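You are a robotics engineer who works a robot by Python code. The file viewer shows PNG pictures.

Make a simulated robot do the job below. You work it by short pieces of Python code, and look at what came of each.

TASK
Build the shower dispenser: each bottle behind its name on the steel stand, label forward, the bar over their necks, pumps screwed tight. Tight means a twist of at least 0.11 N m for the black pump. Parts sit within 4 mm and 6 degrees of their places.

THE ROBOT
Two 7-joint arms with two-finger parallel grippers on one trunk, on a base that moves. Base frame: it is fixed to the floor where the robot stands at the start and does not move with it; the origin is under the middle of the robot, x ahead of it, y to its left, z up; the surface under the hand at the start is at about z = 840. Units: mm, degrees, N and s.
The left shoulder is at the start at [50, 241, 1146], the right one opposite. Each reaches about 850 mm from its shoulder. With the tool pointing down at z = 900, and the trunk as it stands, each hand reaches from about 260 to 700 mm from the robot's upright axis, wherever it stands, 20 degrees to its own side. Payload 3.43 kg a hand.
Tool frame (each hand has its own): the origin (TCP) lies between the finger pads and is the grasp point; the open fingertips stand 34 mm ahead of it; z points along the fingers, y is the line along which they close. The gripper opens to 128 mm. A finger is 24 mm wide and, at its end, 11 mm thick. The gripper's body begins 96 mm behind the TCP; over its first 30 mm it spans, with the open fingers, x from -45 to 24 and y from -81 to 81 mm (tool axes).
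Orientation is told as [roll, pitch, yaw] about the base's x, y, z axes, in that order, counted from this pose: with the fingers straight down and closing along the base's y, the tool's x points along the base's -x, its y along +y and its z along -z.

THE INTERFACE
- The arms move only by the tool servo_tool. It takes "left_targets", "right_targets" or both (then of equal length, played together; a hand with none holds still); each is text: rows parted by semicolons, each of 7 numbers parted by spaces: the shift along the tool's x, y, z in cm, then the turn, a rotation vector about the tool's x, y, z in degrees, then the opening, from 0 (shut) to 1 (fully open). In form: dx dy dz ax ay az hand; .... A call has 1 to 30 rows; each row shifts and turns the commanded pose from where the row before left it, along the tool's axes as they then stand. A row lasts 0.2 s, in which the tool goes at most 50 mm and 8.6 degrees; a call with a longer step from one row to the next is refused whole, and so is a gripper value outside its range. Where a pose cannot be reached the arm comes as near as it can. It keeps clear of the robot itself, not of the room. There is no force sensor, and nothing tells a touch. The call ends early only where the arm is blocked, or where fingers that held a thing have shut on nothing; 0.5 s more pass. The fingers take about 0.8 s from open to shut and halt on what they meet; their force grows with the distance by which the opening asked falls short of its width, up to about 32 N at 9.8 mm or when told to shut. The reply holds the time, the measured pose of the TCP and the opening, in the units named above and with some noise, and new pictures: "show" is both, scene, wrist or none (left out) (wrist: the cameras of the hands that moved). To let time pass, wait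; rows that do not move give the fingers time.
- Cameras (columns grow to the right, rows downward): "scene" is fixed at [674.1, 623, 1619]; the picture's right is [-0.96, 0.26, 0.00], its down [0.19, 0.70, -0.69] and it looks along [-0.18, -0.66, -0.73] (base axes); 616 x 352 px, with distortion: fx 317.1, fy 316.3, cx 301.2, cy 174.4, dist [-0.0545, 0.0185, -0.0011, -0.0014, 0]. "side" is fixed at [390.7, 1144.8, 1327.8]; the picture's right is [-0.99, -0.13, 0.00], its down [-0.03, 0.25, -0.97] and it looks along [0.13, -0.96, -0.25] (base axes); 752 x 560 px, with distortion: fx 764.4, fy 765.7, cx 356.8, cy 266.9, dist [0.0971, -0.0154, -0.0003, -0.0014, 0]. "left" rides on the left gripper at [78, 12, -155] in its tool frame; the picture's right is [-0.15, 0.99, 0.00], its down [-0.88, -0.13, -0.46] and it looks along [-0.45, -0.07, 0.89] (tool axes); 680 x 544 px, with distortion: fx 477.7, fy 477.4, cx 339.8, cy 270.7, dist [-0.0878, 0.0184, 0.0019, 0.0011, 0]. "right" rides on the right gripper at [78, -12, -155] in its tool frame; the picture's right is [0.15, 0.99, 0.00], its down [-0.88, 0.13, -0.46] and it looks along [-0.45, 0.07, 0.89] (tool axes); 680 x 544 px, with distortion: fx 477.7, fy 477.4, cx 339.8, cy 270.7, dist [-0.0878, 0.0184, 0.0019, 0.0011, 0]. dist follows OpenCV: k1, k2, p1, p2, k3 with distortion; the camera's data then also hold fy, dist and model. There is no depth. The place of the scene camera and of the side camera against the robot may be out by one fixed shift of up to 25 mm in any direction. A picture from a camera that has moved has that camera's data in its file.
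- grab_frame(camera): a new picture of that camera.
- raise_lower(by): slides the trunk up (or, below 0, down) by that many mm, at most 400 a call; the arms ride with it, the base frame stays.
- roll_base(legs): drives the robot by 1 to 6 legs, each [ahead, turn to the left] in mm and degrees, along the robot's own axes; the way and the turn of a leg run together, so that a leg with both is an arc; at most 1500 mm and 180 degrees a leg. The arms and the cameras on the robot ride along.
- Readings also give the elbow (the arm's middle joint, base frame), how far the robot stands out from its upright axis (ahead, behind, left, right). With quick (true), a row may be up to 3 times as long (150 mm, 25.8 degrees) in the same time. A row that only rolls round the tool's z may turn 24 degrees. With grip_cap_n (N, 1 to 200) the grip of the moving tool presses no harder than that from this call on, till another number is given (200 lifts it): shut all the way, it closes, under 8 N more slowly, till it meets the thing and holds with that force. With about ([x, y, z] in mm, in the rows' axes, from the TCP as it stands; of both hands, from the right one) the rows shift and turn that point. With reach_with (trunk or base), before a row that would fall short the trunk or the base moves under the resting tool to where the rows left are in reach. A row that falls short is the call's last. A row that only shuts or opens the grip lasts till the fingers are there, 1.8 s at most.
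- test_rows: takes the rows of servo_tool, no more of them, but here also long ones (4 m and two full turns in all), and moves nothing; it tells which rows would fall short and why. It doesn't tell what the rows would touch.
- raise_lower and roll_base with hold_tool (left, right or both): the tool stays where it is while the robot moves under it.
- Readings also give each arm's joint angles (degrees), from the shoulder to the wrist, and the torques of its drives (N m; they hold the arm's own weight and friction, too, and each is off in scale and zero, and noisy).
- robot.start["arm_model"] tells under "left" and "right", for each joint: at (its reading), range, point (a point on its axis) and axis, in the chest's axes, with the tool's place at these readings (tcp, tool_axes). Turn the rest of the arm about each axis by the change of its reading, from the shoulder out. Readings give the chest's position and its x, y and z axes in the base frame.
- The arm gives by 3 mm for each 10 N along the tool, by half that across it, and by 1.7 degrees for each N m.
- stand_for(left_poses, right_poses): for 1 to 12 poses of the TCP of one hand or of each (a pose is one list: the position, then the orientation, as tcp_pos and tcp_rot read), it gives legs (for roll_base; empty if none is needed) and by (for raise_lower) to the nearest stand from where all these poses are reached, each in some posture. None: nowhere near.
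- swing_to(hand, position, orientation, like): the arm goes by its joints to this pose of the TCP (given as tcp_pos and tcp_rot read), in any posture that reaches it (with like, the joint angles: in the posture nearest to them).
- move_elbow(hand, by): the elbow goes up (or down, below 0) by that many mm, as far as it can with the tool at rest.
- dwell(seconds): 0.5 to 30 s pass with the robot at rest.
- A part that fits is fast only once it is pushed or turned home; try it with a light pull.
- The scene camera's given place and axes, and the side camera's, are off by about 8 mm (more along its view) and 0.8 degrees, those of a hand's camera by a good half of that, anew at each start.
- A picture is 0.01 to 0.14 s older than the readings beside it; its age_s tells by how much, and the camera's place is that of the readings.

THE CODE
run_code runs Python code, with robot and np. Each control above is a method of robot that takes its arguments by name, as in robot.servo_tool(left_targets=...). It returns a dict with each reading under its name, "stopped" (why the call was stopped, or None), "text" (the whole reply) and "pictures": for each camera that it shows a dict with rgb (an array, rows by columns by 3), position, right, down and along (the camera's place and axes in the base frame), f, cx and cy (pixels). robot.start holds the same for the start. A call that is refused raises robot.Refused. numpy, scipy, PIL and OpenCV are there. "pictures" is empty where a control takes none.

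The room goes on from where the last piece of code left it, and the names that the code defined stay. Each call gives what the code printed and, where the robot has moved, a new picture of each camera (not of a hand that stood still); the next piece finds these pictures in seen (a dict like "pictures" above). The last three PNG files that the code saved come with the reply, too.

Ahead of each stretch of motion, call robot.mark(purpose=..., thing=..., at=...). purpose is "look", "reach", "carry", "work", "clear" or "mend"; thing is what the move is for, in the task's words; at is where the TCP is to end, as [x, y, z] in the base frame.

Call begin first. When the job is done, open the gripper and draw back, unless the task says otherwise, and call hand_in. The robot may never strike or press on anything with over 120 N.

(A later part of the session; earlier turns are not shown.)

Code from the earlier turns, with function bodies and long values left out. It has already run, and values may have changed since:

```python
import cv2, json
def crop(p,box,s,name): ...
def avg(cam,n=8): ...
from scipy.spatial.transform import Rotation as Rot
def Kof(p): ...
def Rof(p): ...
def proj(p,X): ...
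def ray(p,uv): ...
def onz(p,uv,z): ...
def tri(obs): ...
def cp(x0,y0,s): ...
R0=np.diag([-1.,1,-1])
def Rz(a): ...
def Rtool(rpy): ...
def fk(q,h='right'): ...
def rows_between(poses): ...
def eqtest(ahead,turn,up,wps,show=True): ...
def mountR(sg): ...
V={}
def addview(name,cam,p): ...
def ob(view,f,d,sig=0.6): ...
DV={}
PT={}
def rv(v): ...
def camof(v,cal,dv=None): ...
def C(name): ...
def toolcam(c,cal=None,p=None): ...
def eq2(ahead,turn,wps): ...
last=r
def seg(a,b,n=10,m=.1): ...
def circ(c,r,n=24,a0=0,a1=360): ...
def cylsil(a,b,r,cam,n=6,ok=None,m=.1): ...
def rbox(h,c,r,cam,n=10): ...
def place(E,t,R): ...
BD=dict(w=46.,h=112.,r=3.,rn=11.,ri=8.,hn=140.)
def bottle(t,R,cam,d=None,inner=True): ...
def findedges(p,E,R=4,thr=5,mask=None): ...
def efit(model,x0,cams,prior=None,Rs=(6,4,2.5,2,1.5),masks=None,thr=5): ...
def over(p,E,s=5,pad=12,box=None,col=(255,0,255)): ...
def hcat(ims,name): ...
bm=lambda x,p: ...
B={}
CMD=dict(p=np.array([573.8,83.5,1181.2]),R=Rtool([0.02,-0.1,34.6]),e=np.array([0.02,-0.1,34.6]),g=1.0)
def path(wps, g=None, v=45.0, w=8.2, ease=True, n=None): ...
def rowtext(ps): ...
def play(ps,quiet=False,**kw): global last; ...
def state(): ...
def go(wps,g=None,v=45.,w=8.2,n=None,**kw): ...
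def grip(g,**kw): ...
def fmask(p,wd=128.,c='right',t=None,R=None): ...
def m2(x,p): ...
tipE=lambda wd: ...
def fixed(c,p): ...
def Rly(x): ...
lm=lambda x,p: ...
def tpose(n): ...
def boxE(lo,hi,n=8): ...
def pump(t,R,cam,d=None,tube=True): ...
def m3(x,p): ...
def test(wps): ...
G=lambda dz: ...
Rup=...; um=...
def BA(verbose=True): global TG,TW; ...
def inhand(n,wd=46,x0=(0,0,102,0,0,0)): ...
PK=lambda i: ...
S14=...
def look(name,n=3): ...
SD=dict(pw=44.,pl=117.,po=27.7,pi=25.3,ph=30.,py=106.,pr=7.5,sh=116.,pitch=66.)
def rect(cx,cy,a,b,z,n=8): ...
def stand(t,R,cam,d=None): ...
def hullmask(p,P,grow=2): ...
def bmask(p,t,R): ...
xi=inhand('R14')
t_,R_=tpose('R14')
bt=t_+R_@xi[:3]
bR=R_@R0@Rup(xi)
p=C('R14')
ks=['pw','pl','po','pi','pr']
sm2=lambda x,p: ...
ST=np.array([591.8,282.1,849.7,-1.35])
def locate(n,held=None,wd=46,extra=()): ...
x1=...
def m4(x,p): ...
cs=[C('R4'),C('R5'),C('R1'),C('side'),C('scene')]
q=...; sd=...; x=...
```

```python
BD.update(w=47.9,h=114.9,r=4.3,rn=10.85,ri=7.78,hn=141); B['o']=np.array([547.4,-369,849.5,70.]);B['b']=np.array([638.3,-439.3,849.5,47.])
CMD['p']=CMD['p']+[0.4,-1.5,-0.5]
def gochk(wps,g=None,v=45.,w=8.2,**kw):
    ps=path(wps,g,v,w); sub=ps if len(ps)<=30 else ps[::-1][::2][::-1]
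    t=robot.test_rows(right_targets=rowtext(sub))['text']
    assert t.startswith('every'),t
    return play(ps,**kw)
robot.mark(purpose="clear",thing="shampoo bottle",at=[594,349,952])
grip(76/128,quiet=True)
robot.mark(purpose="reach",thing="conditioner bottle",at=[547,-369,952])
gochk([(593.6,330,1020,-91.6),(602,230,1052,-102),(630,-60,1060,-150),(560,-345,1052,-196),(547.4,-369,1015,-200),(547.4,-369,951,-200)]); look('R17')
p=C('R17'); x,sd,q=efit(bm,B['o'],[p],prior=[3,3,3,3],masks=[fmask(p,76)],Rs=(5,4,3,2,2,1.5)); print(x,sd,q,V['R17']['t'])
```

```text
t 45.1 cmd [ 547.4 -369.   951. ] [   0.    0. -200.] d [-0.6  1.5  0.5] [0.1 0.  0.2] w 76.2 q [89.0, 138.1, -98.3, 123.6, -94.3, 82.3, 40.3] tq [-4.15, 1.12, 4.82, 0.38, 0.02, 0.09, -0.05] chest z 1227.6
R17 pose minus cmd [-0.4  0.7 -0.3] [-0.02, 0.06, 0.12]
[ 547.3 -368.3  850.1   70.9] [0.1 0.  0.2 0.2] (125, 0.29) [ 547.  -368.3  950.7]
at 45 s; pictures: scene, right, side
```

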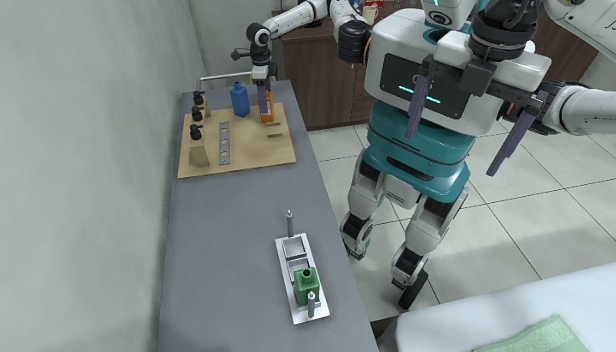

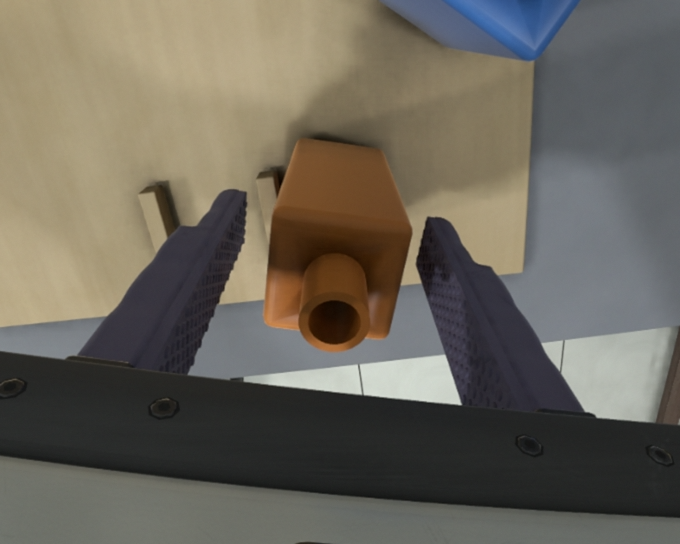

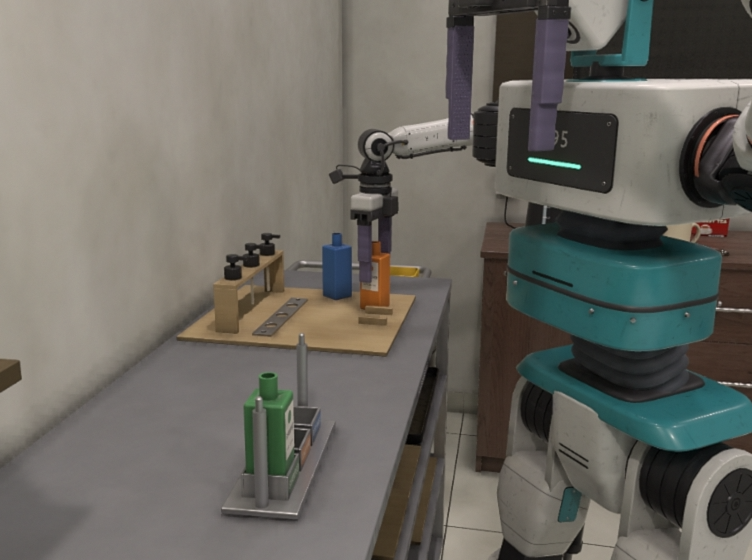

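```python
grip(0); look('R18'); xa=inhand('R18',x0=(0,0,101,0,0,0))
robot.mark(purpose="carry",thing="conditioner bottle",at=[592,282,951])
go([(547.8,-368.5,976,-200)],v=12); look('R19'); xi=inhand('R19',x0=xa)
assert abs(xi[2]-xa[2])<1.2
gochk([(590,-290,1000,-185),(665,-40,1005,-140),(678,160,1005,-100),(640,255,1002,-91.6),(591.8,282.1,991,-91.6)],v=38,w=7.5)
look('R20'); xi=inhand('R20',x0=xa)
SP=lambda i:np.r_[ST[:3]+Rz(ST[3])@[0,66*(i-2),0],ST[3]]
def hover(n,xi,i,extra):
    xs=locate(n,xi,extra=extra); t_,R_=tpose(n); bt=t_+R_@xi[:3]; e=Rot.from_matrix(R_@R0@Rup(xi)).as_euler('xyz',degrees=True)
    tgt=xs[:3]+Rz(xs[3])@[0,66*(i-2),0]; print('bottle',bt,e,'need (seen)',tgt-bt,round(xs[3]-90-e[2],2),'need (known)',SP(i)[:3]-bt)
    p=C(n); hcat([over(p,np.vstack([stand(xs[:3],Rz(xs[3]),p['position']),bottle(bt,R_@R0@Rup(xi),p['position'])]),3,box=(200,0,470,400))],'a.png')
    addview('Lx','left',avg('left',3))
    for c in [fixed('side',avg('side',3)),C('Lx')]:
        mk=np.zeros(c['rgb'].shape[:2],bool) if c['f']!=477.7 else fmask(c,128,'left')
        for e_ in extra: mk|=bmask(c,e_[:3],Rz(e_[3]))
        print(efit(um,[*bt,-91.3,0,0],[c],prior=[1,1,.5,.3,.2,.2],masks=[mk],Rs=(2.5,2,1.5)))
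hover('R20',xi,2,[SP(3)])
```

```text
t 46.4 cmd [ 547.4 -369.   951. ] [   0.    0. -200.] d [-0.6  1.6  0.6] [0.1 0.1 0.2] w 47.5 q [89.0, 138.2, -98.2, 123.7, -94.3, 82.3, 40.3] tq [-3.93, 0.9, 4.65, 0.09, 0.05, -0.01, -0.12] chest z 1227.6
R18 pose minus cmd [-0.4  0.8 -0.2] [-0.03, -0.01, 0.12]
R18 in hand [0.47, -1.0, 101.58, 0.25, -0.28, 0.24] [0.1 0.2 0.3 0.4 0.1 0.1] (100, 0.18)
t 47.7 cmd [ 547.8 -368.5  976. ] [   0.    0. -200.] d [ 0.1  0.1 -1. ] [0.1 0.  0.2] w 47.5 q [87.8, 138.5, -92.8, 124.2, -91.0, 85.6, 40.3] tq [-4.2, 0.98, 4.46, -0.09, -0.06, -0.11, -0.11] chest z 1227.6
R19 pose minus cmd [-0.3 -0.1 -0.7] [-0.05, 0.06, 0.19]
R19 in hand [0.53, -0.9, 101.51, 0.21, -0.24, 0.25] [0.1 0.2 0.3 0.4 0.1 0.1] (98, 0.18)
t 52.4 cmd [591.8 282.1 991. ] [  0.    0.  -91.6] d [ 0.7  0.7 -1.4] [0.  0.2 0.1] w 47.5 q [87.7, 13.7, -86.5, 74.0, -93.0, 92.2, 6.4] tq [17.37, 0.81, 5.51, 0.34, 0.18, -0.11, -0.16] chest z 1225.5
R20 pose minus cmd [ 1.3  0.5 -1. ] [0.11, -0.05, 0.07]
R20 in hand [0.73, -0.57, 100.74, -0.03, -0.07, 0.14] [0.2 0.2 0.3 0.5 0.1 0.1] (89, 0.16)
R20 stand seen minus known [0.45, -0.45, -0.58, 0.13] (20, 0.15) true tool [592.7 283.  990.6]
bottle [592.7 283.5 889.3] [ -0.    0.2 -91.6] need (seen) [ -0.4  -1.8 -40.2] 0.34 need (known) [ -0.9  -1.4 -39.6]
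(array([592.3, 283.7, 889.1, -91.3,  -0. ,   0.1]), array([0.3, 0.8, 0.3, 0.3, 0.2, 0.1]), (63, 0.29))
(array([591.2, 283.2, 889.1, -91.3,  -0.1,  -0. ]), array([0.4, 0.3, 0.5, 0.3, 0.2, 0.2]), (42, 0.2))
at 52 s; pictures: scene, right, side, a.png
```

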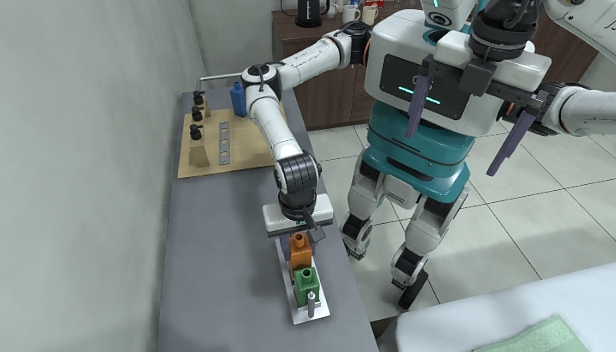

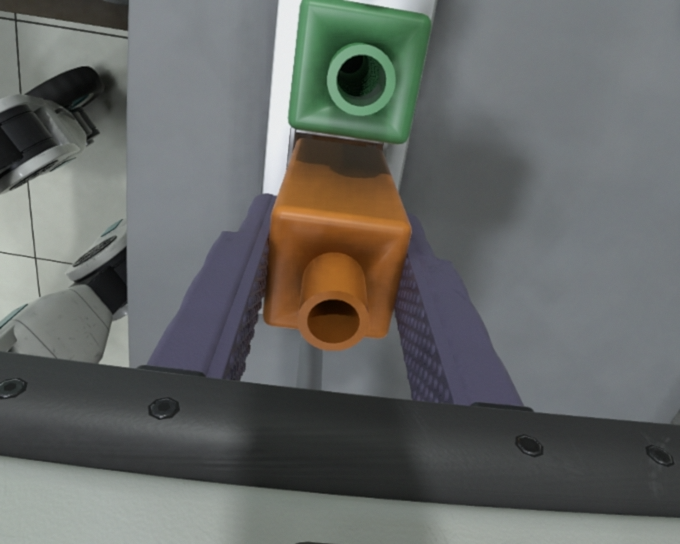

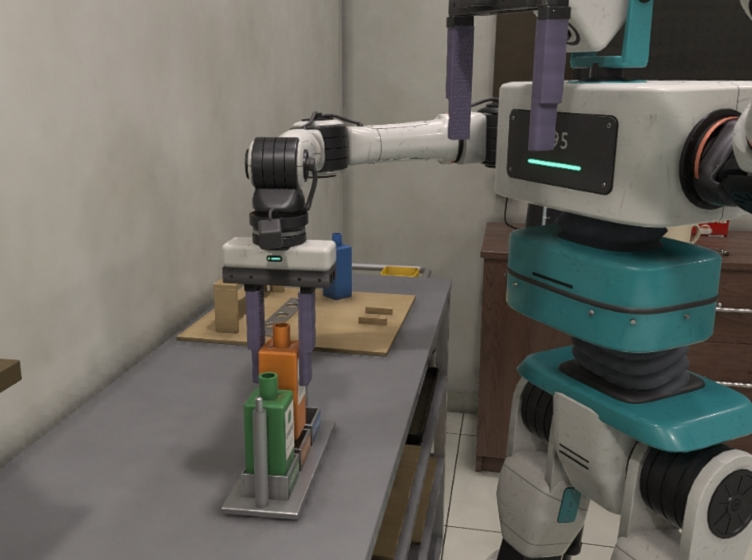

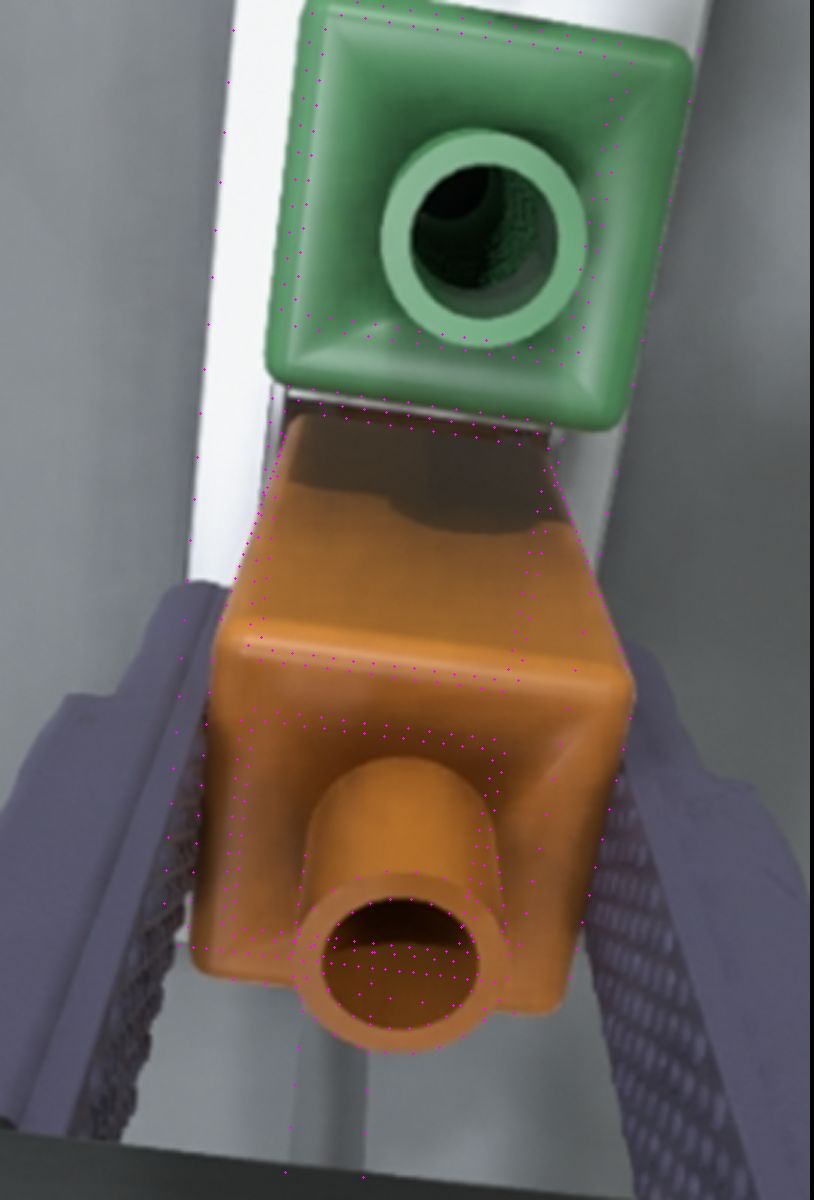

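```python
go([(591.4,280.9,986,-91.4),(591.4,280.8,975,-91.4)],v=5); look('R21'); x1=inhand('R21',x0=xi)
if abs(x1[2]-xi[2])<1.5 and abs(V['R21']['t'][2]-975)<2.5 and last['right_joint torques'][0]>13:
    go([(591.4,280.8,950.8,-91.4)],v=8); look('R22'); x1=inhand('R22',x0=xi)
```

```text
t 53.7 cmd [591.4 280.8 975. ] [  0.    0.  -91.4] d [ 0.1  2.2 -0.6] [ 0.   0.2 -0.1] w 47.5 q [86.3, 13.9, -87.3, 74.5, -94.0, 90.7, 6.6] tq [17.79, 0.89, 5.33, 0.06, 0.1, -0.05, -0.15] chest z 1225.5
R21 pose minus cmd [ 0.4  1.3 -0.2] [0.12, -0.03, -0.1]
R21 in hand [1.62, -0.66, 100.93, 0.0, -0.1, 0.55] [0.1 0.2 0.3 0.5 0.1 0.1] (91, 0.23)
t 54.9 cmd [591.4 280.8 950.8] [  0.    0.  -91.4] d [-0.4  1.6  0.5] [-0.1  0.2 -0.2] w 47.5 q [84.3, 13.8, -88.4, 73.9, -95.4, 88.6, 6.3] tq [15.86, -0.05, 4.29, 0.0, -0.1, -0.24, -0.16] chest z 1225.5
R22 pose minus cmd [0.4 0.4 1. ] [0.08, 0.01, -0.19]
R22 in hand [-0.49, -0.74, 100.96, 0.05, -0.14, -0.3] [0.1 0.2 0.4 0.4 0.1 0.1] (91, 0.2)
at 55 s; pictures: scene, right, side
```

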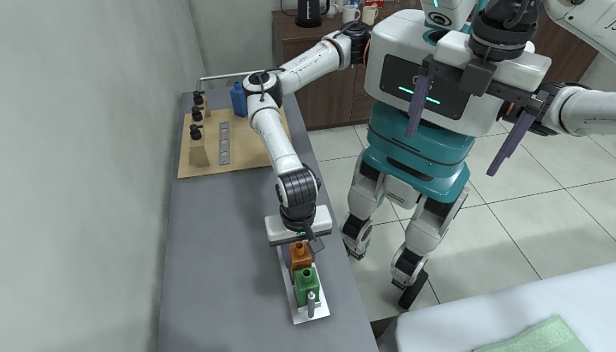

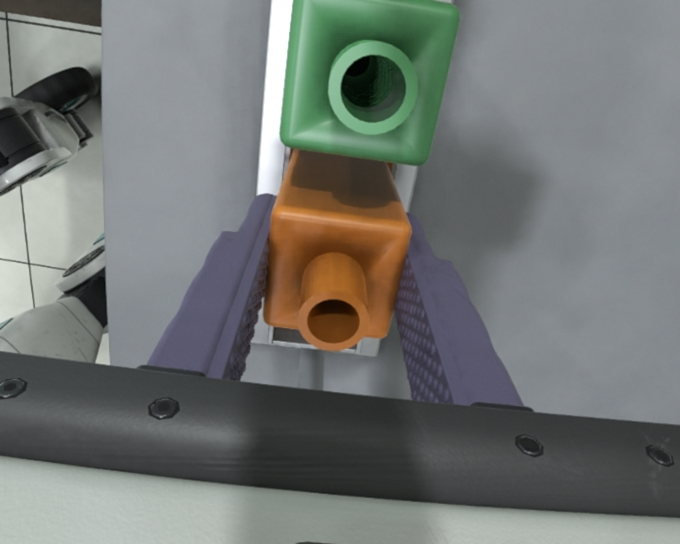

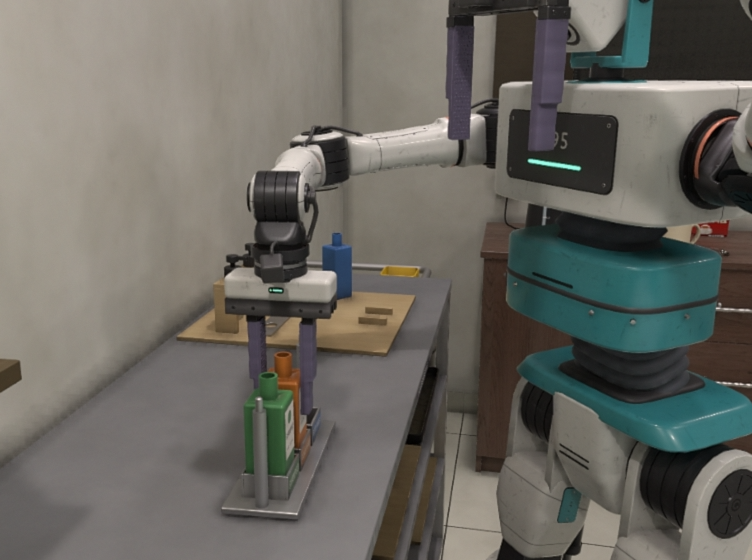

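```python
CMD['p']=CMD['p']+[0.1,0.7,0]
robot.mark(purpose="clear",thing="conditioner bottle",at=[592,282,951])
grip(76/128,quiet=True)
robot.mark(purpose="reach",thing="body wash bottle",at=[638,-439,951])
print(test([(591,262,1020,-91.6),(605,170,1052,-112),(650,-150,1060,-190),(640,-435,1055,-276),(638.3,-439.3,1020,-313),(638.3,-439.3,951,-313)]))
gochk([(591,262,1020,-91.6),(605,170,1052,-112),(650,-150,1060,-190),(641,-437,1055,-276)],w=8.5); look('R23')
p=C('R23'); x,sd,q=efit(bm,B['b'],[p],prior=[3,3,3,3],masks=[fmask(p,76)],Rs=(4,3,2,2,1.5)); print(x,sd,q)
crop(p,(250,80,430,280),4,'a.png')
```

```text
every row is in reach
t 61.2 cmd [ 641. -437. 1055.] [   0.    0. -276.] d [ 0.5 -0.4  0.3] [ 0.  -0.2  0. ] w 76.4 q [84.1, 123.2, -76.4, 95.1, -85.8, 98.2, 103.3] tq [-2.01, 1.64, 5.75, -0.57, -0.07, 0.01, -0.13] chest z 1225.1
R23 pose minus cmd [-0.2  0.1  0. ] [0.22, -0.02, 0.03]
[ 639.1 -439.4  849.4   47.5] [0.1 0.2 0.5 0.3] (133, 0.16)
at 61 s; pictures: scene, right, side, a.png
```

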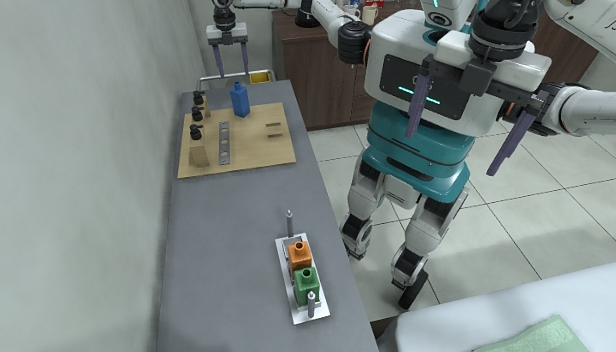

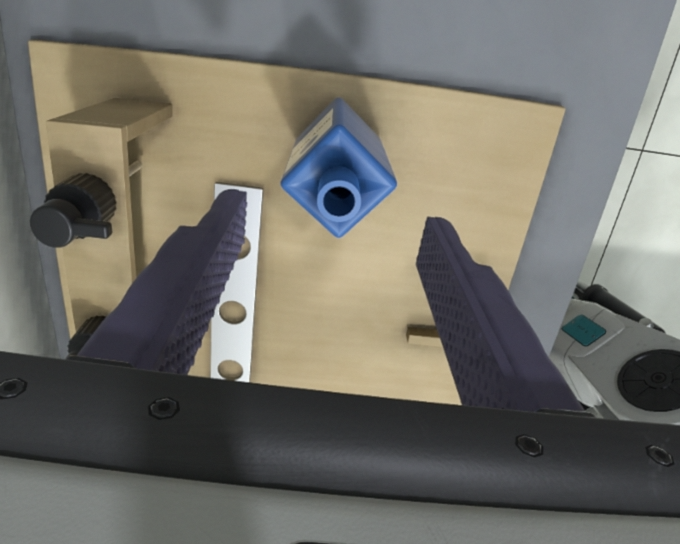

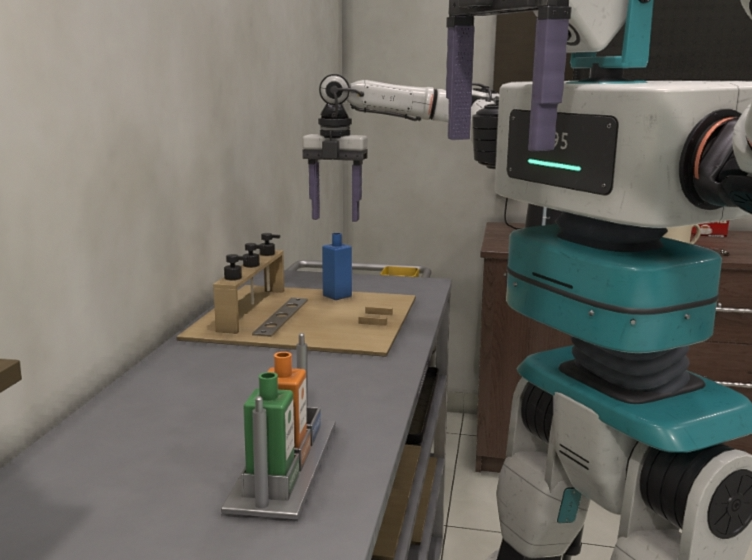

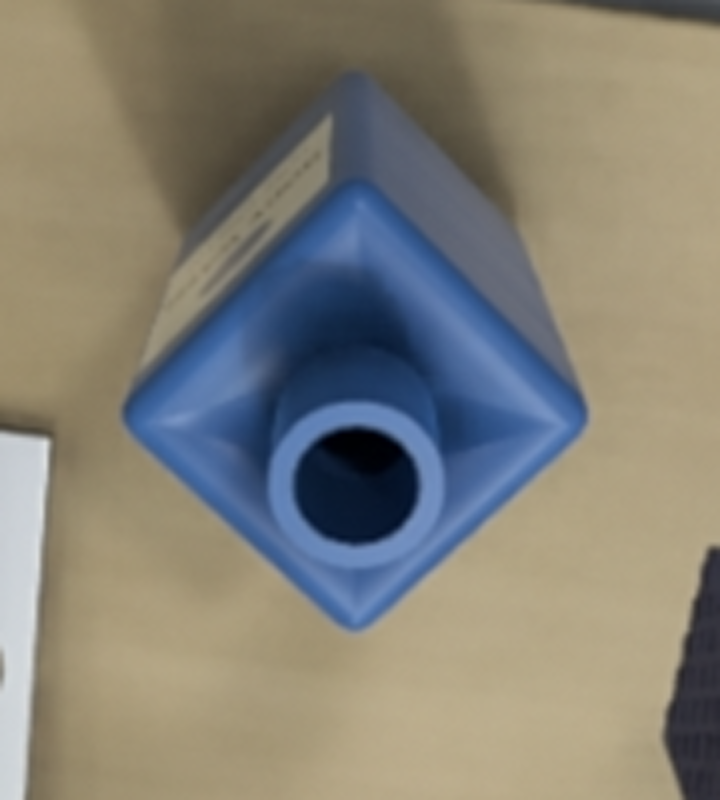

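```python
gochk([(638.9,-439.3,1025,-308),(638.7,-439.4,1000,-312.7),(638.7,-439.4,951,-312.7)]); look('R24')
p=C('R24'); x,sd,q=efit(bm,B['b'],[p],prior=[3,3,3,3],masks=[fmask(p,76)],Rs=(5,4,3,2,2,1.5)); print(x,sd,q,V['R24']['t'])
assert np.linalg.norm(x[:2]-V['R24']['t'][:2])<2.5
grip(0); look('R25'); xa=inhand('R25',x0=(0,0,101,0,0,0))
robot.mark(purpose="carry",thing="body wash bottle",at=[590,216,951])
go([(638.9,-438.5,974,-312.5)],v=12); look('R26'); xi=inhand('R26',x0=xa)
assert abs(xi[2]-xa[2])<1.2
gochk([(646,-360,1000,-288),(675,-60,1003,-185),(682,160,1003,-106),(650,216,1002,-91.4),(590.1,216,991,-91.4)],v=38,w=8.5)
look('R27'); xi=inhand('R27',x0=xa); hover('R27',xi,1,[SP(2),SP(3)])
```

```text
t 62.9 cmd [ 638.7 -439.4  951. ] [   0.     0.  -312.7] d [ 0.9  0.4 -0.6] [ 0.1  0.  -0.2] w 76.4 q [86.4, 123.4, -96.0, 96.1, -88.9, 80.9, 139.9] tq [-2.14, 1.76, 5.43, -0.12, -0.04, -0.07, -0.07] chest z 1225.2
R24 pose minus cmd [-0.2  1.  -0.4] [0.06, 0.07, -0.11]
[ 637.9 -439.3  849.4   47.4] [0.1 0.1 0.2 0.2] (127, 0.21) [ 638.5 -438.4  950.6]
t 64.1 cmd [ 638.7 -439.4  951. ] [   0.     0.  -312.7] d [ 0.8  0.4 -0.6] [ 0.   0.  -0.1] w 47.1 q [86.4, 123.5, -96.0, 96.2, -89.0, 80.9, 140.0] tq [-1.63, 1.2, 5.4, -0.31, 0.06, 0.04, -0.1] chest z 1225.2
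R25 pose minus cmd [-0.3  1.  -0.4] [0.01, 0.01, -0.05]
R25 in hand [1.08, -0.67, 101.0, 0.02, -0.13, 0.18] [0.1 0.2 0.3 0.4 0.1 0.1] (103, 0.17)
t 65.0 cmd [ 638.9 -438.5  974. ] [   0.     0.  -312.5] d [-1.1  0.2 -1.4] [ 0.  -0.1 -0.4] w 47.1 q [87.4, 124.1, -92.4, 96.8, -89.1, 85.3, 140.1] tq [-2.26, 0.74, 5.49, -0.6, 0.09, 0.07, -0.17] chest z 1226.5
R26 pose minus cmd [-0.7  0.5 -0.9] [0.09, -0.1, -0.34]
R26 in hand [1.05, -0.43, 101.07, -0.04, -0.03, 0.19] [0.1 0.2 0.3 0.4 0.1 0.1] (102, 0.2)
t 71.2 cmd [590.1 216.  991. ] [  0.    0.  -91.4] d [ 0.3  0.  -0.8] [ 0.   0.  -0.3] w 47.1 q [86.9, 26.4, -85.8, 91.2, -92.7, 92.9, 11.0] tq [15.85, 0.25, 5.99, -0.19, 0.17, 0.11, -0.15] chest z 1225.8
R27 pose minus cmd [ 0.6 -0.5 -0.8] [-0.04, 0.0, -0.3]
R27 in hand [1.23, -0.44, 100.53, -0.01, -0.01, 0.13] [0.1 0.2 0.3 0.4 0.1 0.1] (91, 0.14)
R27 stand seen minus known [-0.61, 0.01, -0.38, 0.16] (20, 0.13) true tool [591.3 215.5 990.5]
bottle [590.3 216.7 889.6] [ -0.    0.1 -91.7] need (seen) [ -0.5  -0.6 -40.3] 0.51 need (known) [ -0.1  -0.6 -39.9]
(array([590.8, 217.3, 889.2, -91.2,  -0. ,  -0. ]), array([0.3, 0.8, 0.3, 0.3, 0.2, 0.1]), (72, 0.23))
(array([589.4, 217. , 889.5, -91.3,  -0. ,  -0. ]), array([0.6, 0.4, 0.5, 0.3, 0.2, 0.2]), (19, 0.08))
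at 71 s; pictures: scene, right, side, a.png
```

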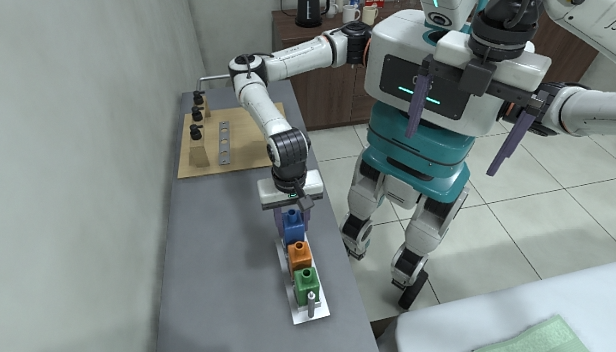

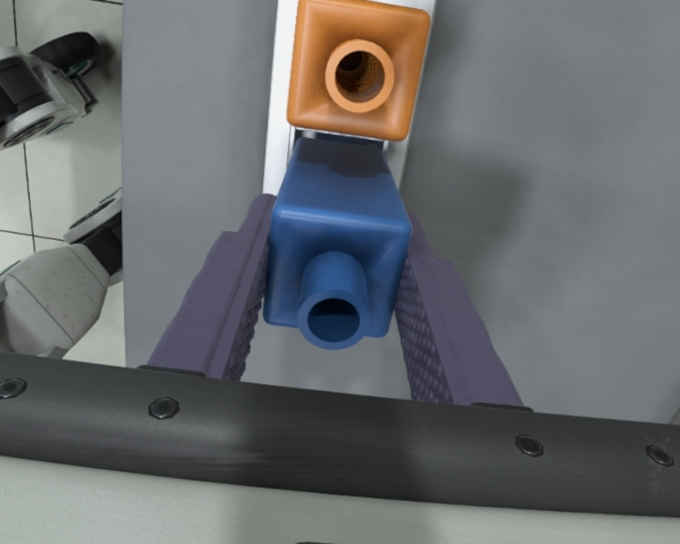

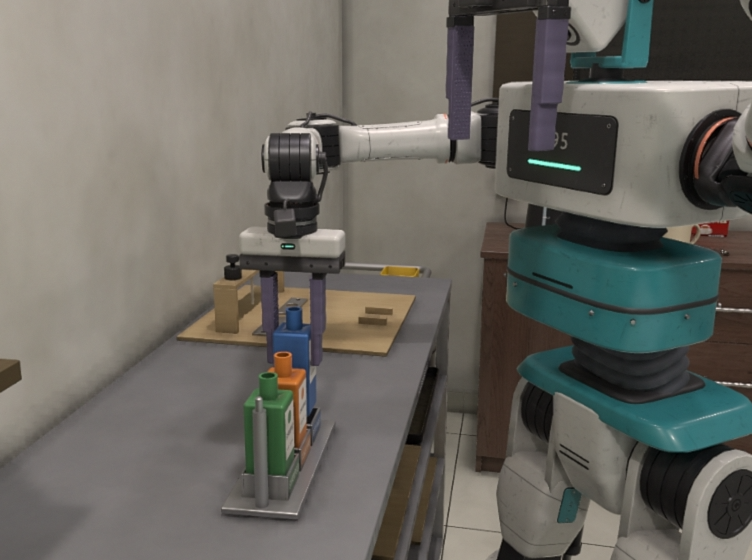

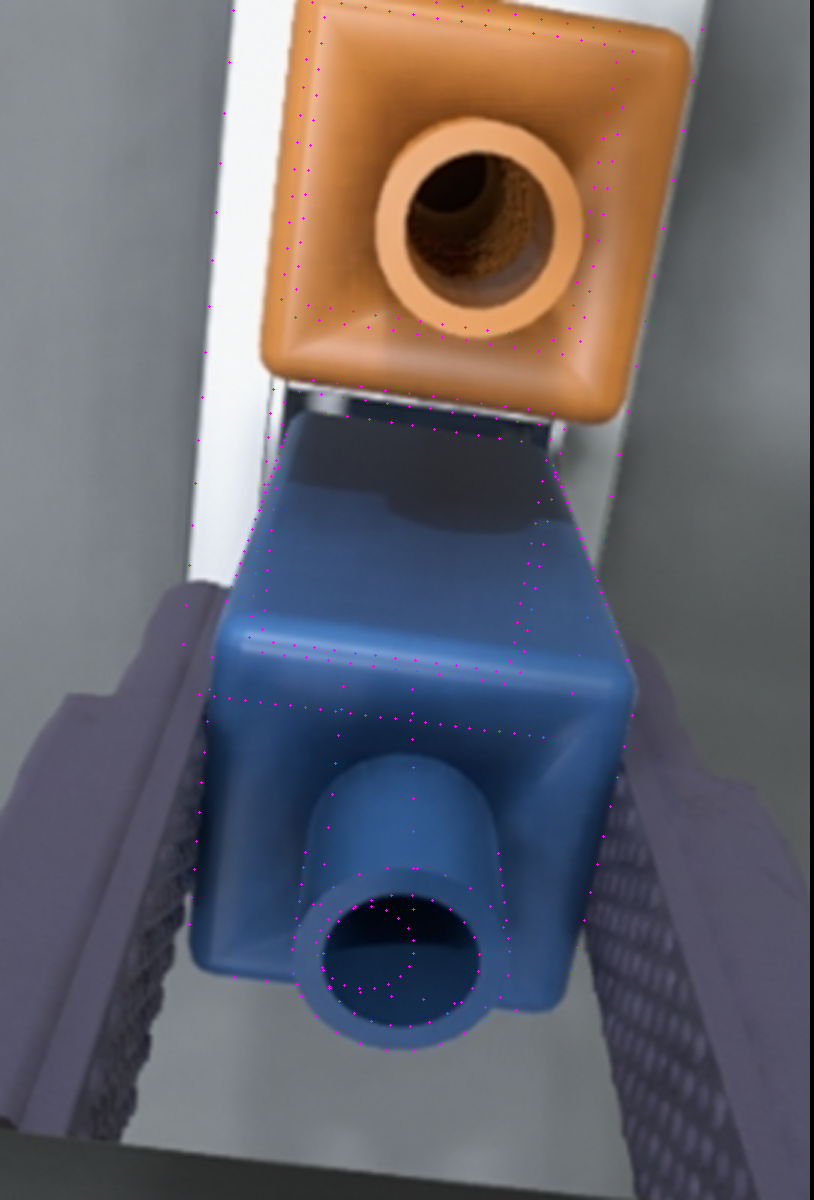

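```python
go([(589.9,215.2,986,-91.1),(589.9,215.2,975,-91.1)],v=5); look('R28'); x1=inhand('R28',x0=xi)
if abs(x1[2]-xi[2])<1.5 and abs(V['R28']['t'][2]-975)<2.5 and last['right_joint torques'][0]>12:
    go([(589.9,215.2,950.6,-91.1)],v=8); look('R29'); x1=inhand('R29',x0=xi)
RD=dict(a=19.,l=117.5,rh=13.,rs=5.,py=106.,pitch=66.)
def bar(t,R,d=None):
    d=d or RD; o=[rect(0,0,d['a'],d['l'],0,20)]+[circ([0,i*d['pitch'],0],d['rh'],24) for i in (-1,0,1)]+[circ([0,s*d['py'],0],d['rs'],12) for s in (1,-1)]
    return place(np.vstack(o),t,R)
ks=list(RD); bam=lambda x,p:bar(np.array(x[:3]),Rz(x[3]),dict(zip(ks,x[4:])))
cs=[C(n) for n in ['R23','R11','R13','R4']]; mk=[fmask(c,w) for c,w in zip(cs,(76,72,46,128))]
x,sd,q=efit(bam,[*PT['h2'],-5.7]+[RD[k] for k in ks],cs,prior=[2,2,1,1]+[1]*6,masks=mk,Rs=(3,2.5,2,1.5)); print(np.round(x,2).tolist(),sd,q); XR=x
hcat([over(cs[0],bam(x,0),3),over(cs[1],bam(x,0),3,box=(0,130,200,270))],'a.png')
print(PT['barFL'],PT['legF'],PT['bdFL'])
p=C('R10'); f=cp(0,60,4)
for uv,k in [((90,86),'barFL'),((378,180),'barBL')]:
    d=ray(p,f(*uv)); print(p['position']+d*np.linalg.norm((PT[k]-p['position'])[:2])/np.linalg.norm(d[:2]))
```

```text
t 72.5 cmd [589.9 215.2 975. ] [  0.    0.  -91.1] d [1.2 0.2 0. ] [-0.1  0.  -0.1] w 47.1 q [85.5, 26.5, -86.6, 91.1, -93.9, 91.5, 10.4] tq [16.28, 0.77, 5.64, 0.31, 0.02, -0.05, -0.1] chest z 1225.8
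R28 pose minus cmd [ 1.1 -0.3 -0.5] [-0.07, 0.09, -0.11]
R28 in hand [1.96, -0.72, 100.58, -0.46, -0.13, 0.44] [0.1 0.2 0.3 0.4 0.1 0.1] (92, 0.24)
t 73.8 cmd [589.9 215.2 950.6] [  0.    0.  -91.1] d [ 0.7  0.5 -0.3] [ 0.   0.  -0.1] w 47.1 q [83.3, 26.4, -87.8, 90.7, -96.0, 89.3, 10.2] tq [13.9, 0.02, 4.15, -0.3, -0.13, -0.33, -0.16] chest z 1225.9
R29 pose minus cmd [ 1.  -0.4  0.4] [-0.04, 0.01, -0.13]
R29 in hand [-0.64, -0.85, 100.96, 0.01, -0.19, -0.53] [0.1 0.2 0.4 0.5 0.1 0.1] (80, 0.19)
[726.23, -284.56, 853.73, -5.76, 18.69, 117.76, 12.41, 5.01, 105.96, 65.94] [0.1 0.1 0.1 0.  0.1 0.1 0.1 0.1 0.1 0.1] (341, 0.24)
[ 719.1 -165.6  854.4] [ 787.4 -175.9  849.5] [ 498.3 -115.6  849.2]
[ 719.  -165.7  849.7]
[ 756.1 -169.4  849.6]
at 74 s; pictures: scene, right, side, a.png
```

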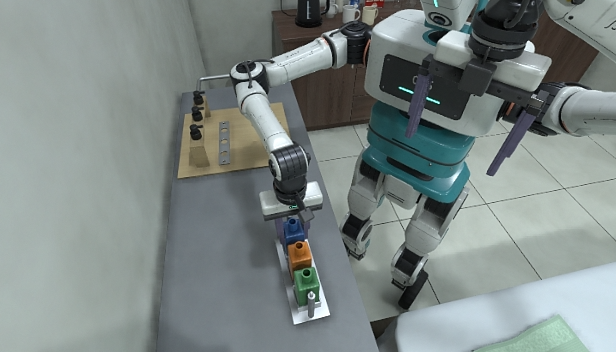

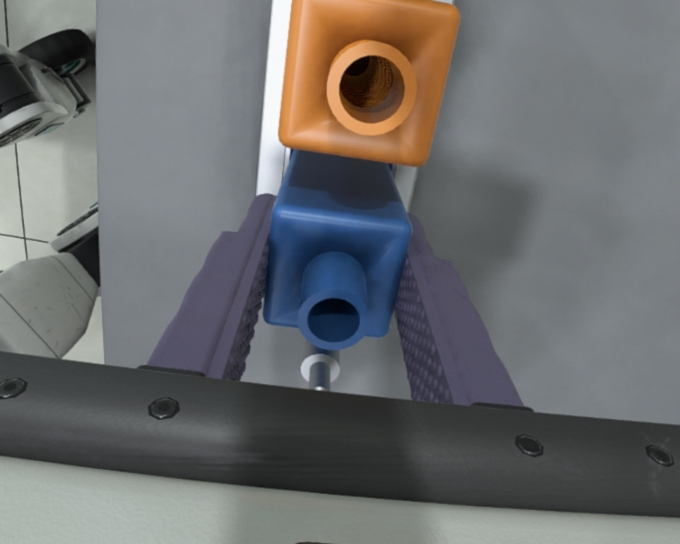

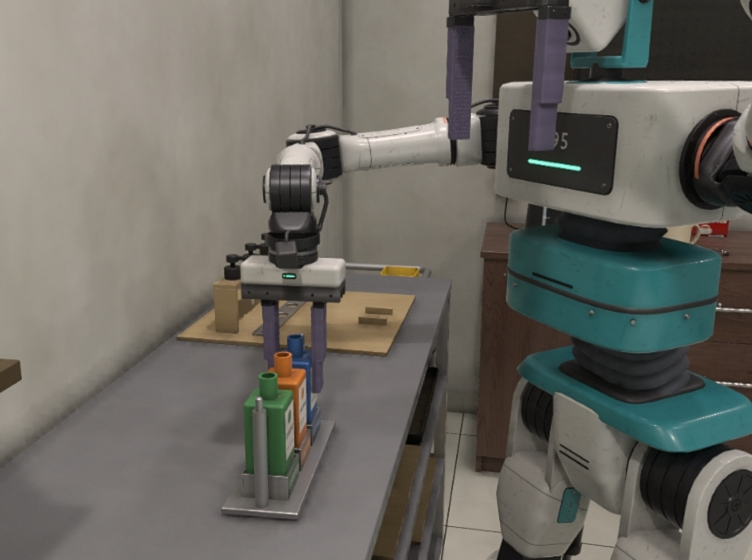

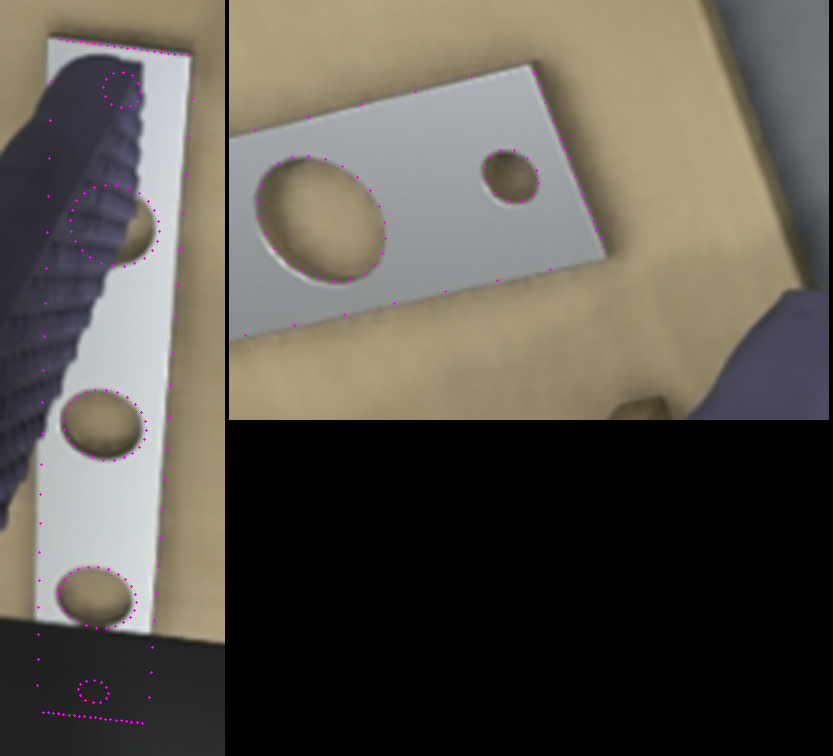

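```python
RD.update(a=18.7,l=117.6,rh=12.4); BR=np.array([726.2,-284.6,854.2,-5.76])
CMD['p']=CMD['p']+[0.4,0,-0.4]
gb=BR[:3]+Rz(BR[3])@[0,14,0]
robot.mark(purpose="clear",thing="body wash bottle",at=[590,215,951])
grip(70/128,quiet=True)
robot.mark(purpose="reach",thing="bar",at=[round(gb[0]),round(gb[1]),884])
ps=path([(590,195,1020,-91.2),(610,90,1050,-92),(718,-245,1045,-95.4),(gb[0],gb[1],1005,-95.7),(gb[0],gb[1],912,-95.7)])
ps=[(a,b,70/128 if i<4 else 52/128,e) for i,(a,b,_,e) in enumerate(ps)]
t=robot.test_rows(right_targets=rowtext(ps))['text']; assert t.startswith('every'),t
play(ps); look('R30'); p=C('R30')
bam=lambda x,p:bar(np.array(x[:3]),Rz(x[3]))
x,sd,q=efit(bam,BR,[p],prior=[3,3,3,1],masks=[fmask(p,52)],Rs=(4,3,2,1.5)); print(np.round(x,2).tolist(),sd,q,V['R30']['t'])
S_=avg('side',3); hcat([over(p,bam(x,0),2,box=(200,0,480,400)),over(fixed('side',S_),bam(x,0),5,box=(210,200,350,350))],'a.png')
```

```text
t 78.4 cmd [ 727.6 -270.7  912. ] [  0.    0.  -95.7] d [-0.6  0.8 -1. ] [ 0.1 -0.1  0.1] w 52.1 q [74.7, 97.5, -90.4, 96.5, -89.9, 74.4, -50.7] tq [5.08, 4.06, 5.17, -0.06, -0.01, -0.1, -0.07] chest z 1221.6
R30 pose minus cmd [-0.1  0.1 -0.7] [-0.16, -0.05, 0.09]
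[726.68, -284.25, 853.16, -5.76] [0.  0.1 0.2 0. ] (115, 0.15) [ 727.5 -270.5  911.3]
at 78 s; pictures: scene, right, side, a.png
```

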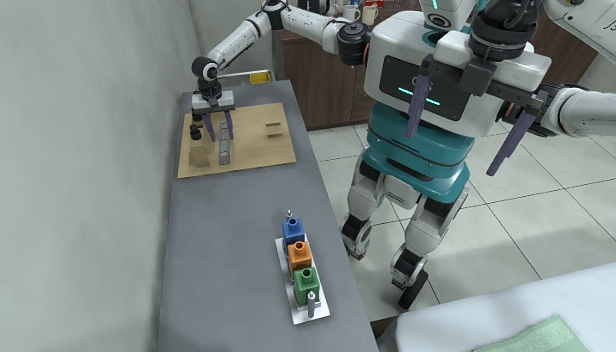

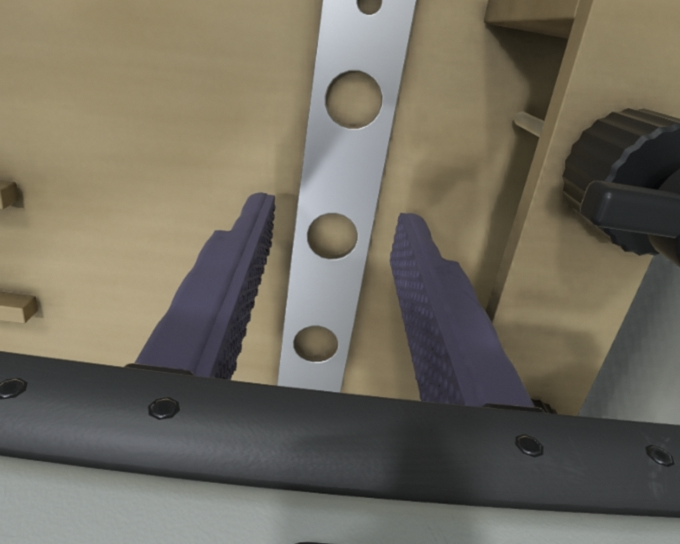

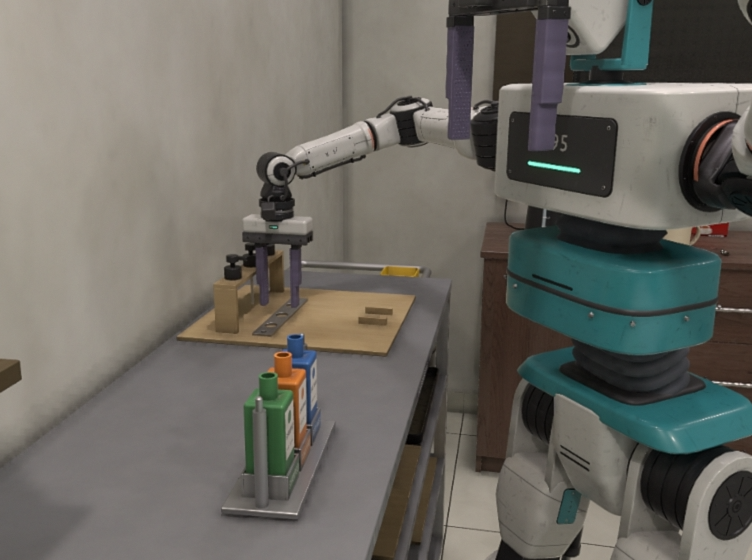

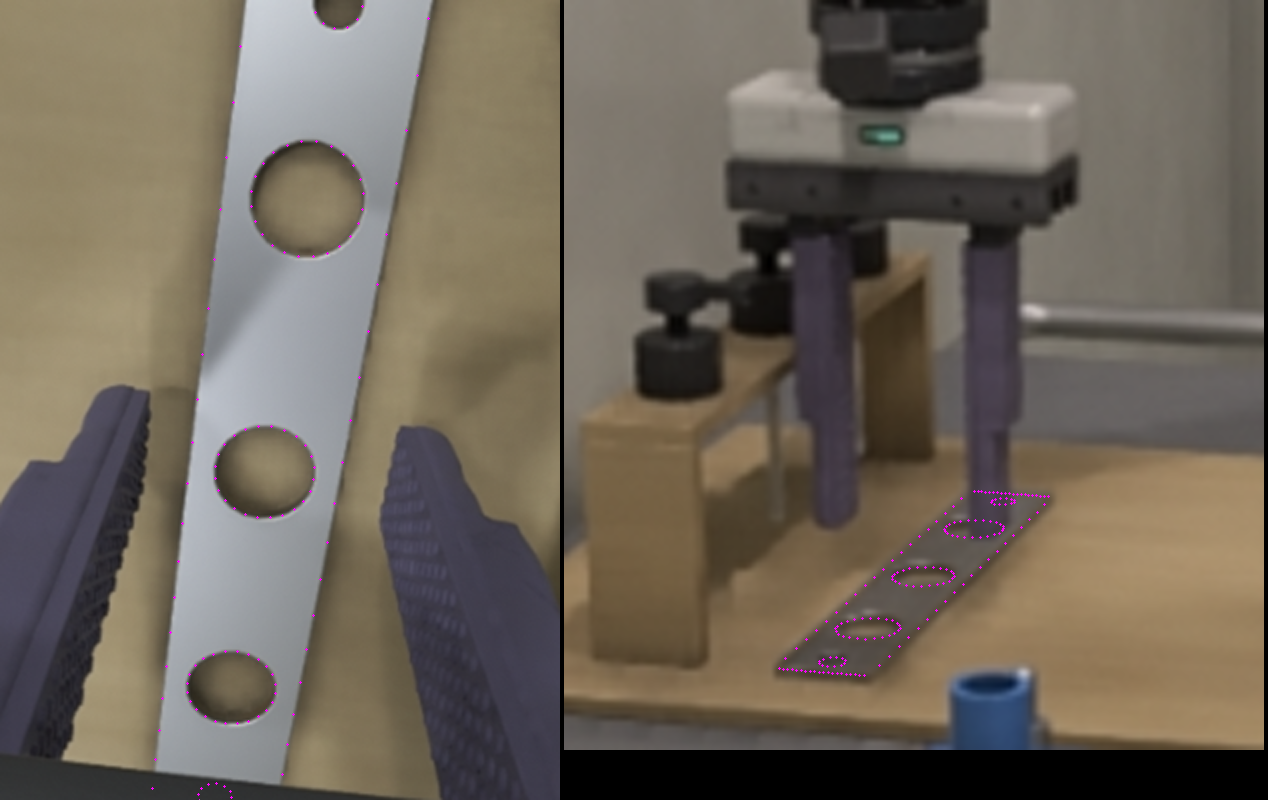

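```python
go([(727.9,-270.6,883.3,-95.8)],v=10); look('R31'); p=C('R31')
x,sd,q=efit(bam,BR,[p],prior=[3,3,3,1],masks=[fmask(p,52)],Rs=(4,3,2,1.5)); print(np.round(x,2).tolist(),sd,q,V['R31']['t'])
def barhand(n,x0=(-14,0,29.5,0,0,0)):
    p=toolcam('right',p=V[n]['p']); p.pop('sm',None)
    m=lambda x,p:bar(np.array(x[:3]),R0@Rup(x)@Rz(90))
    x,sd,q=efit(m,x0,[p],prior=[3,2,3,1,2,2],masks=[fmask(p,36)],Rs=(5,4,3,2,1.5)); print(n,'bar in hand',np.round(x,2).tolist(),sd,q); return x
xb=barhand('R31')
if xb[2]<30.5:
    grip(0); look('R32'); xb=barhand('R32')
```

```text
t 79.6 cmd [ 727.9 -270.6  883.3] [  0.    0.  -95.8] d [-0.1 -0.9  0. ] [ 0.2 -0.1  0.1] w 52.1 q [72.1, 96.0, -92.9, 95.0, -90.0, 69.0, -50.7] tq [4.8, 3.41, 4.94, -0.53, 0.17, -0.02, -0.11] chest z 1221.6
R31 pose minus cmd [ 0.2 -1.1 -0.3] [-0.07, -0.16, 0.13]
[727.13, -284.39, 853.87, -5.79] [0.  0.1 0.2 0. ] (98, 0.17) [ 728.1 -271.7  883. ]
R31 bar in hand [-12.69, 0.2, 29.15, -0.12, -0.18, 0.09] [0.1 0.1 0.3 0.1 1.1 0.2] (88, 0.19)
t 80.5 cmd [ 727.9 -270.6  883.3] [  0.    0.  -95.8] d [ 0.  -0.6  0.2] [0.1 0.  0.2] w 37.8 q [72.1, 96.0, -92.9, 95.0, -90.1, 69.0, -50.7] tq [5.25, 4.33, 5.05, -0.14, -0.05, -0.15, -0.05] chest z 1221.6
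R32 pose minus cmd [ 0.4 -0.9 -0.1] [-0.02, -0.14, 0.2]
R32 bar in hand [-12.96, -0.52, 29.17, -0.05, -0.38, 0.05] [0.1 0.1 0.3 0.1 1.  0.2] (89, 0.19)
at 81 s; pictures: scene, right, side
```

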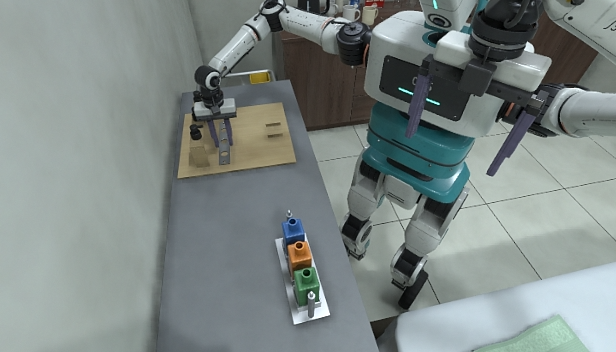

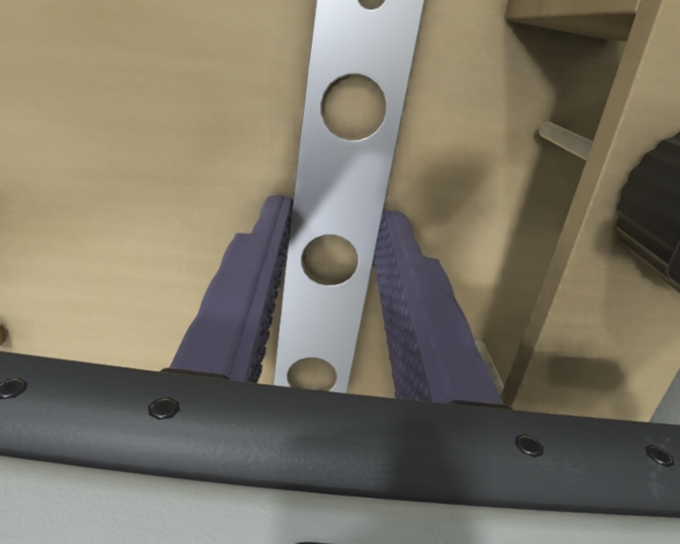

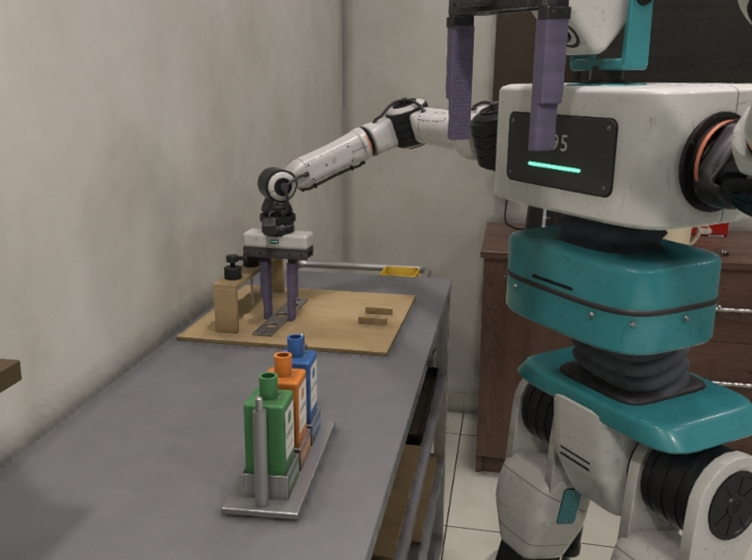

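```python
robot.mark(purpose="carry",thing="bar",at=[592,295,1000])
go([(726.5,-270.4,906,-95.8)],v=10); look('R33'); xb2=barhand('R33',xb)
assert abs(xb2[2]-xb[2])<1 and abs(xb2[5]-xb[5])<1.5
gochk([(712,-262,950,-95.5),(660,-80,1045,-94),(600,220,1056,-91.8),(592.5,295.1,1034,-91.4)],v=38)
look('R34'); xb=barhand('R34',xb2); addview('L34','left',avg('left',3)); S34=fixed('side',avg('side',3)); T34=fixed('scene',avg('scene',3))
crop(V['R34']['p'],(240,0,460,400),3,'a.png')
```

```text
t 81.8 cmd [ 726.5 -270.4  906. ] [  0.    0.  -95.8] d [-2.   0.2 -0.6] [0.1 0.1 0.2] w 37.8 q [73.2, 97.6, -90.1, 96.8, -89.9, 72.9, -50.5] tq [6.26, 3.86, 6.25, -0.68, 0.07, 0.06, -0.15] chest z 1221.6
R33 pose minus cmd [-1.  -0.6 -0.2] [0.02, -0.17, 0.19]
R33 bar in hand [-12.94, -0.49, 28.99, -0.05, -0.01, 0.08] [0.1 0.1 0.3 0.1 1.1 0.2] (89, 0.21)
t 86.1 cmd [ 592.5  295.1 1034. ] [  0.    0.  -91.4] d [-0.3 -0.4 -1.6] [-0.1  0.1 -0.1] w 37.8 q [89.8, 10.6, -80.5, 69.7, -93.4, 98.7, 5.0] tq [19.34, 0.85, 6.19, 0.39, -0.03, -0.08, -0.06] chest z 1222.4
R34 pose minus cmd [ 0.3 -0.6 -0.9] [0.06, 0.07, -0.1]
R34 bar in hand [-12.98, -0.56, 29.07, -0.04, -0.91, 0.01] [0.1 0.1 0.3 0.1 1.  0.2] (87, 0.21)
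at 86 s; pictures: scene, right, side, a.png
```

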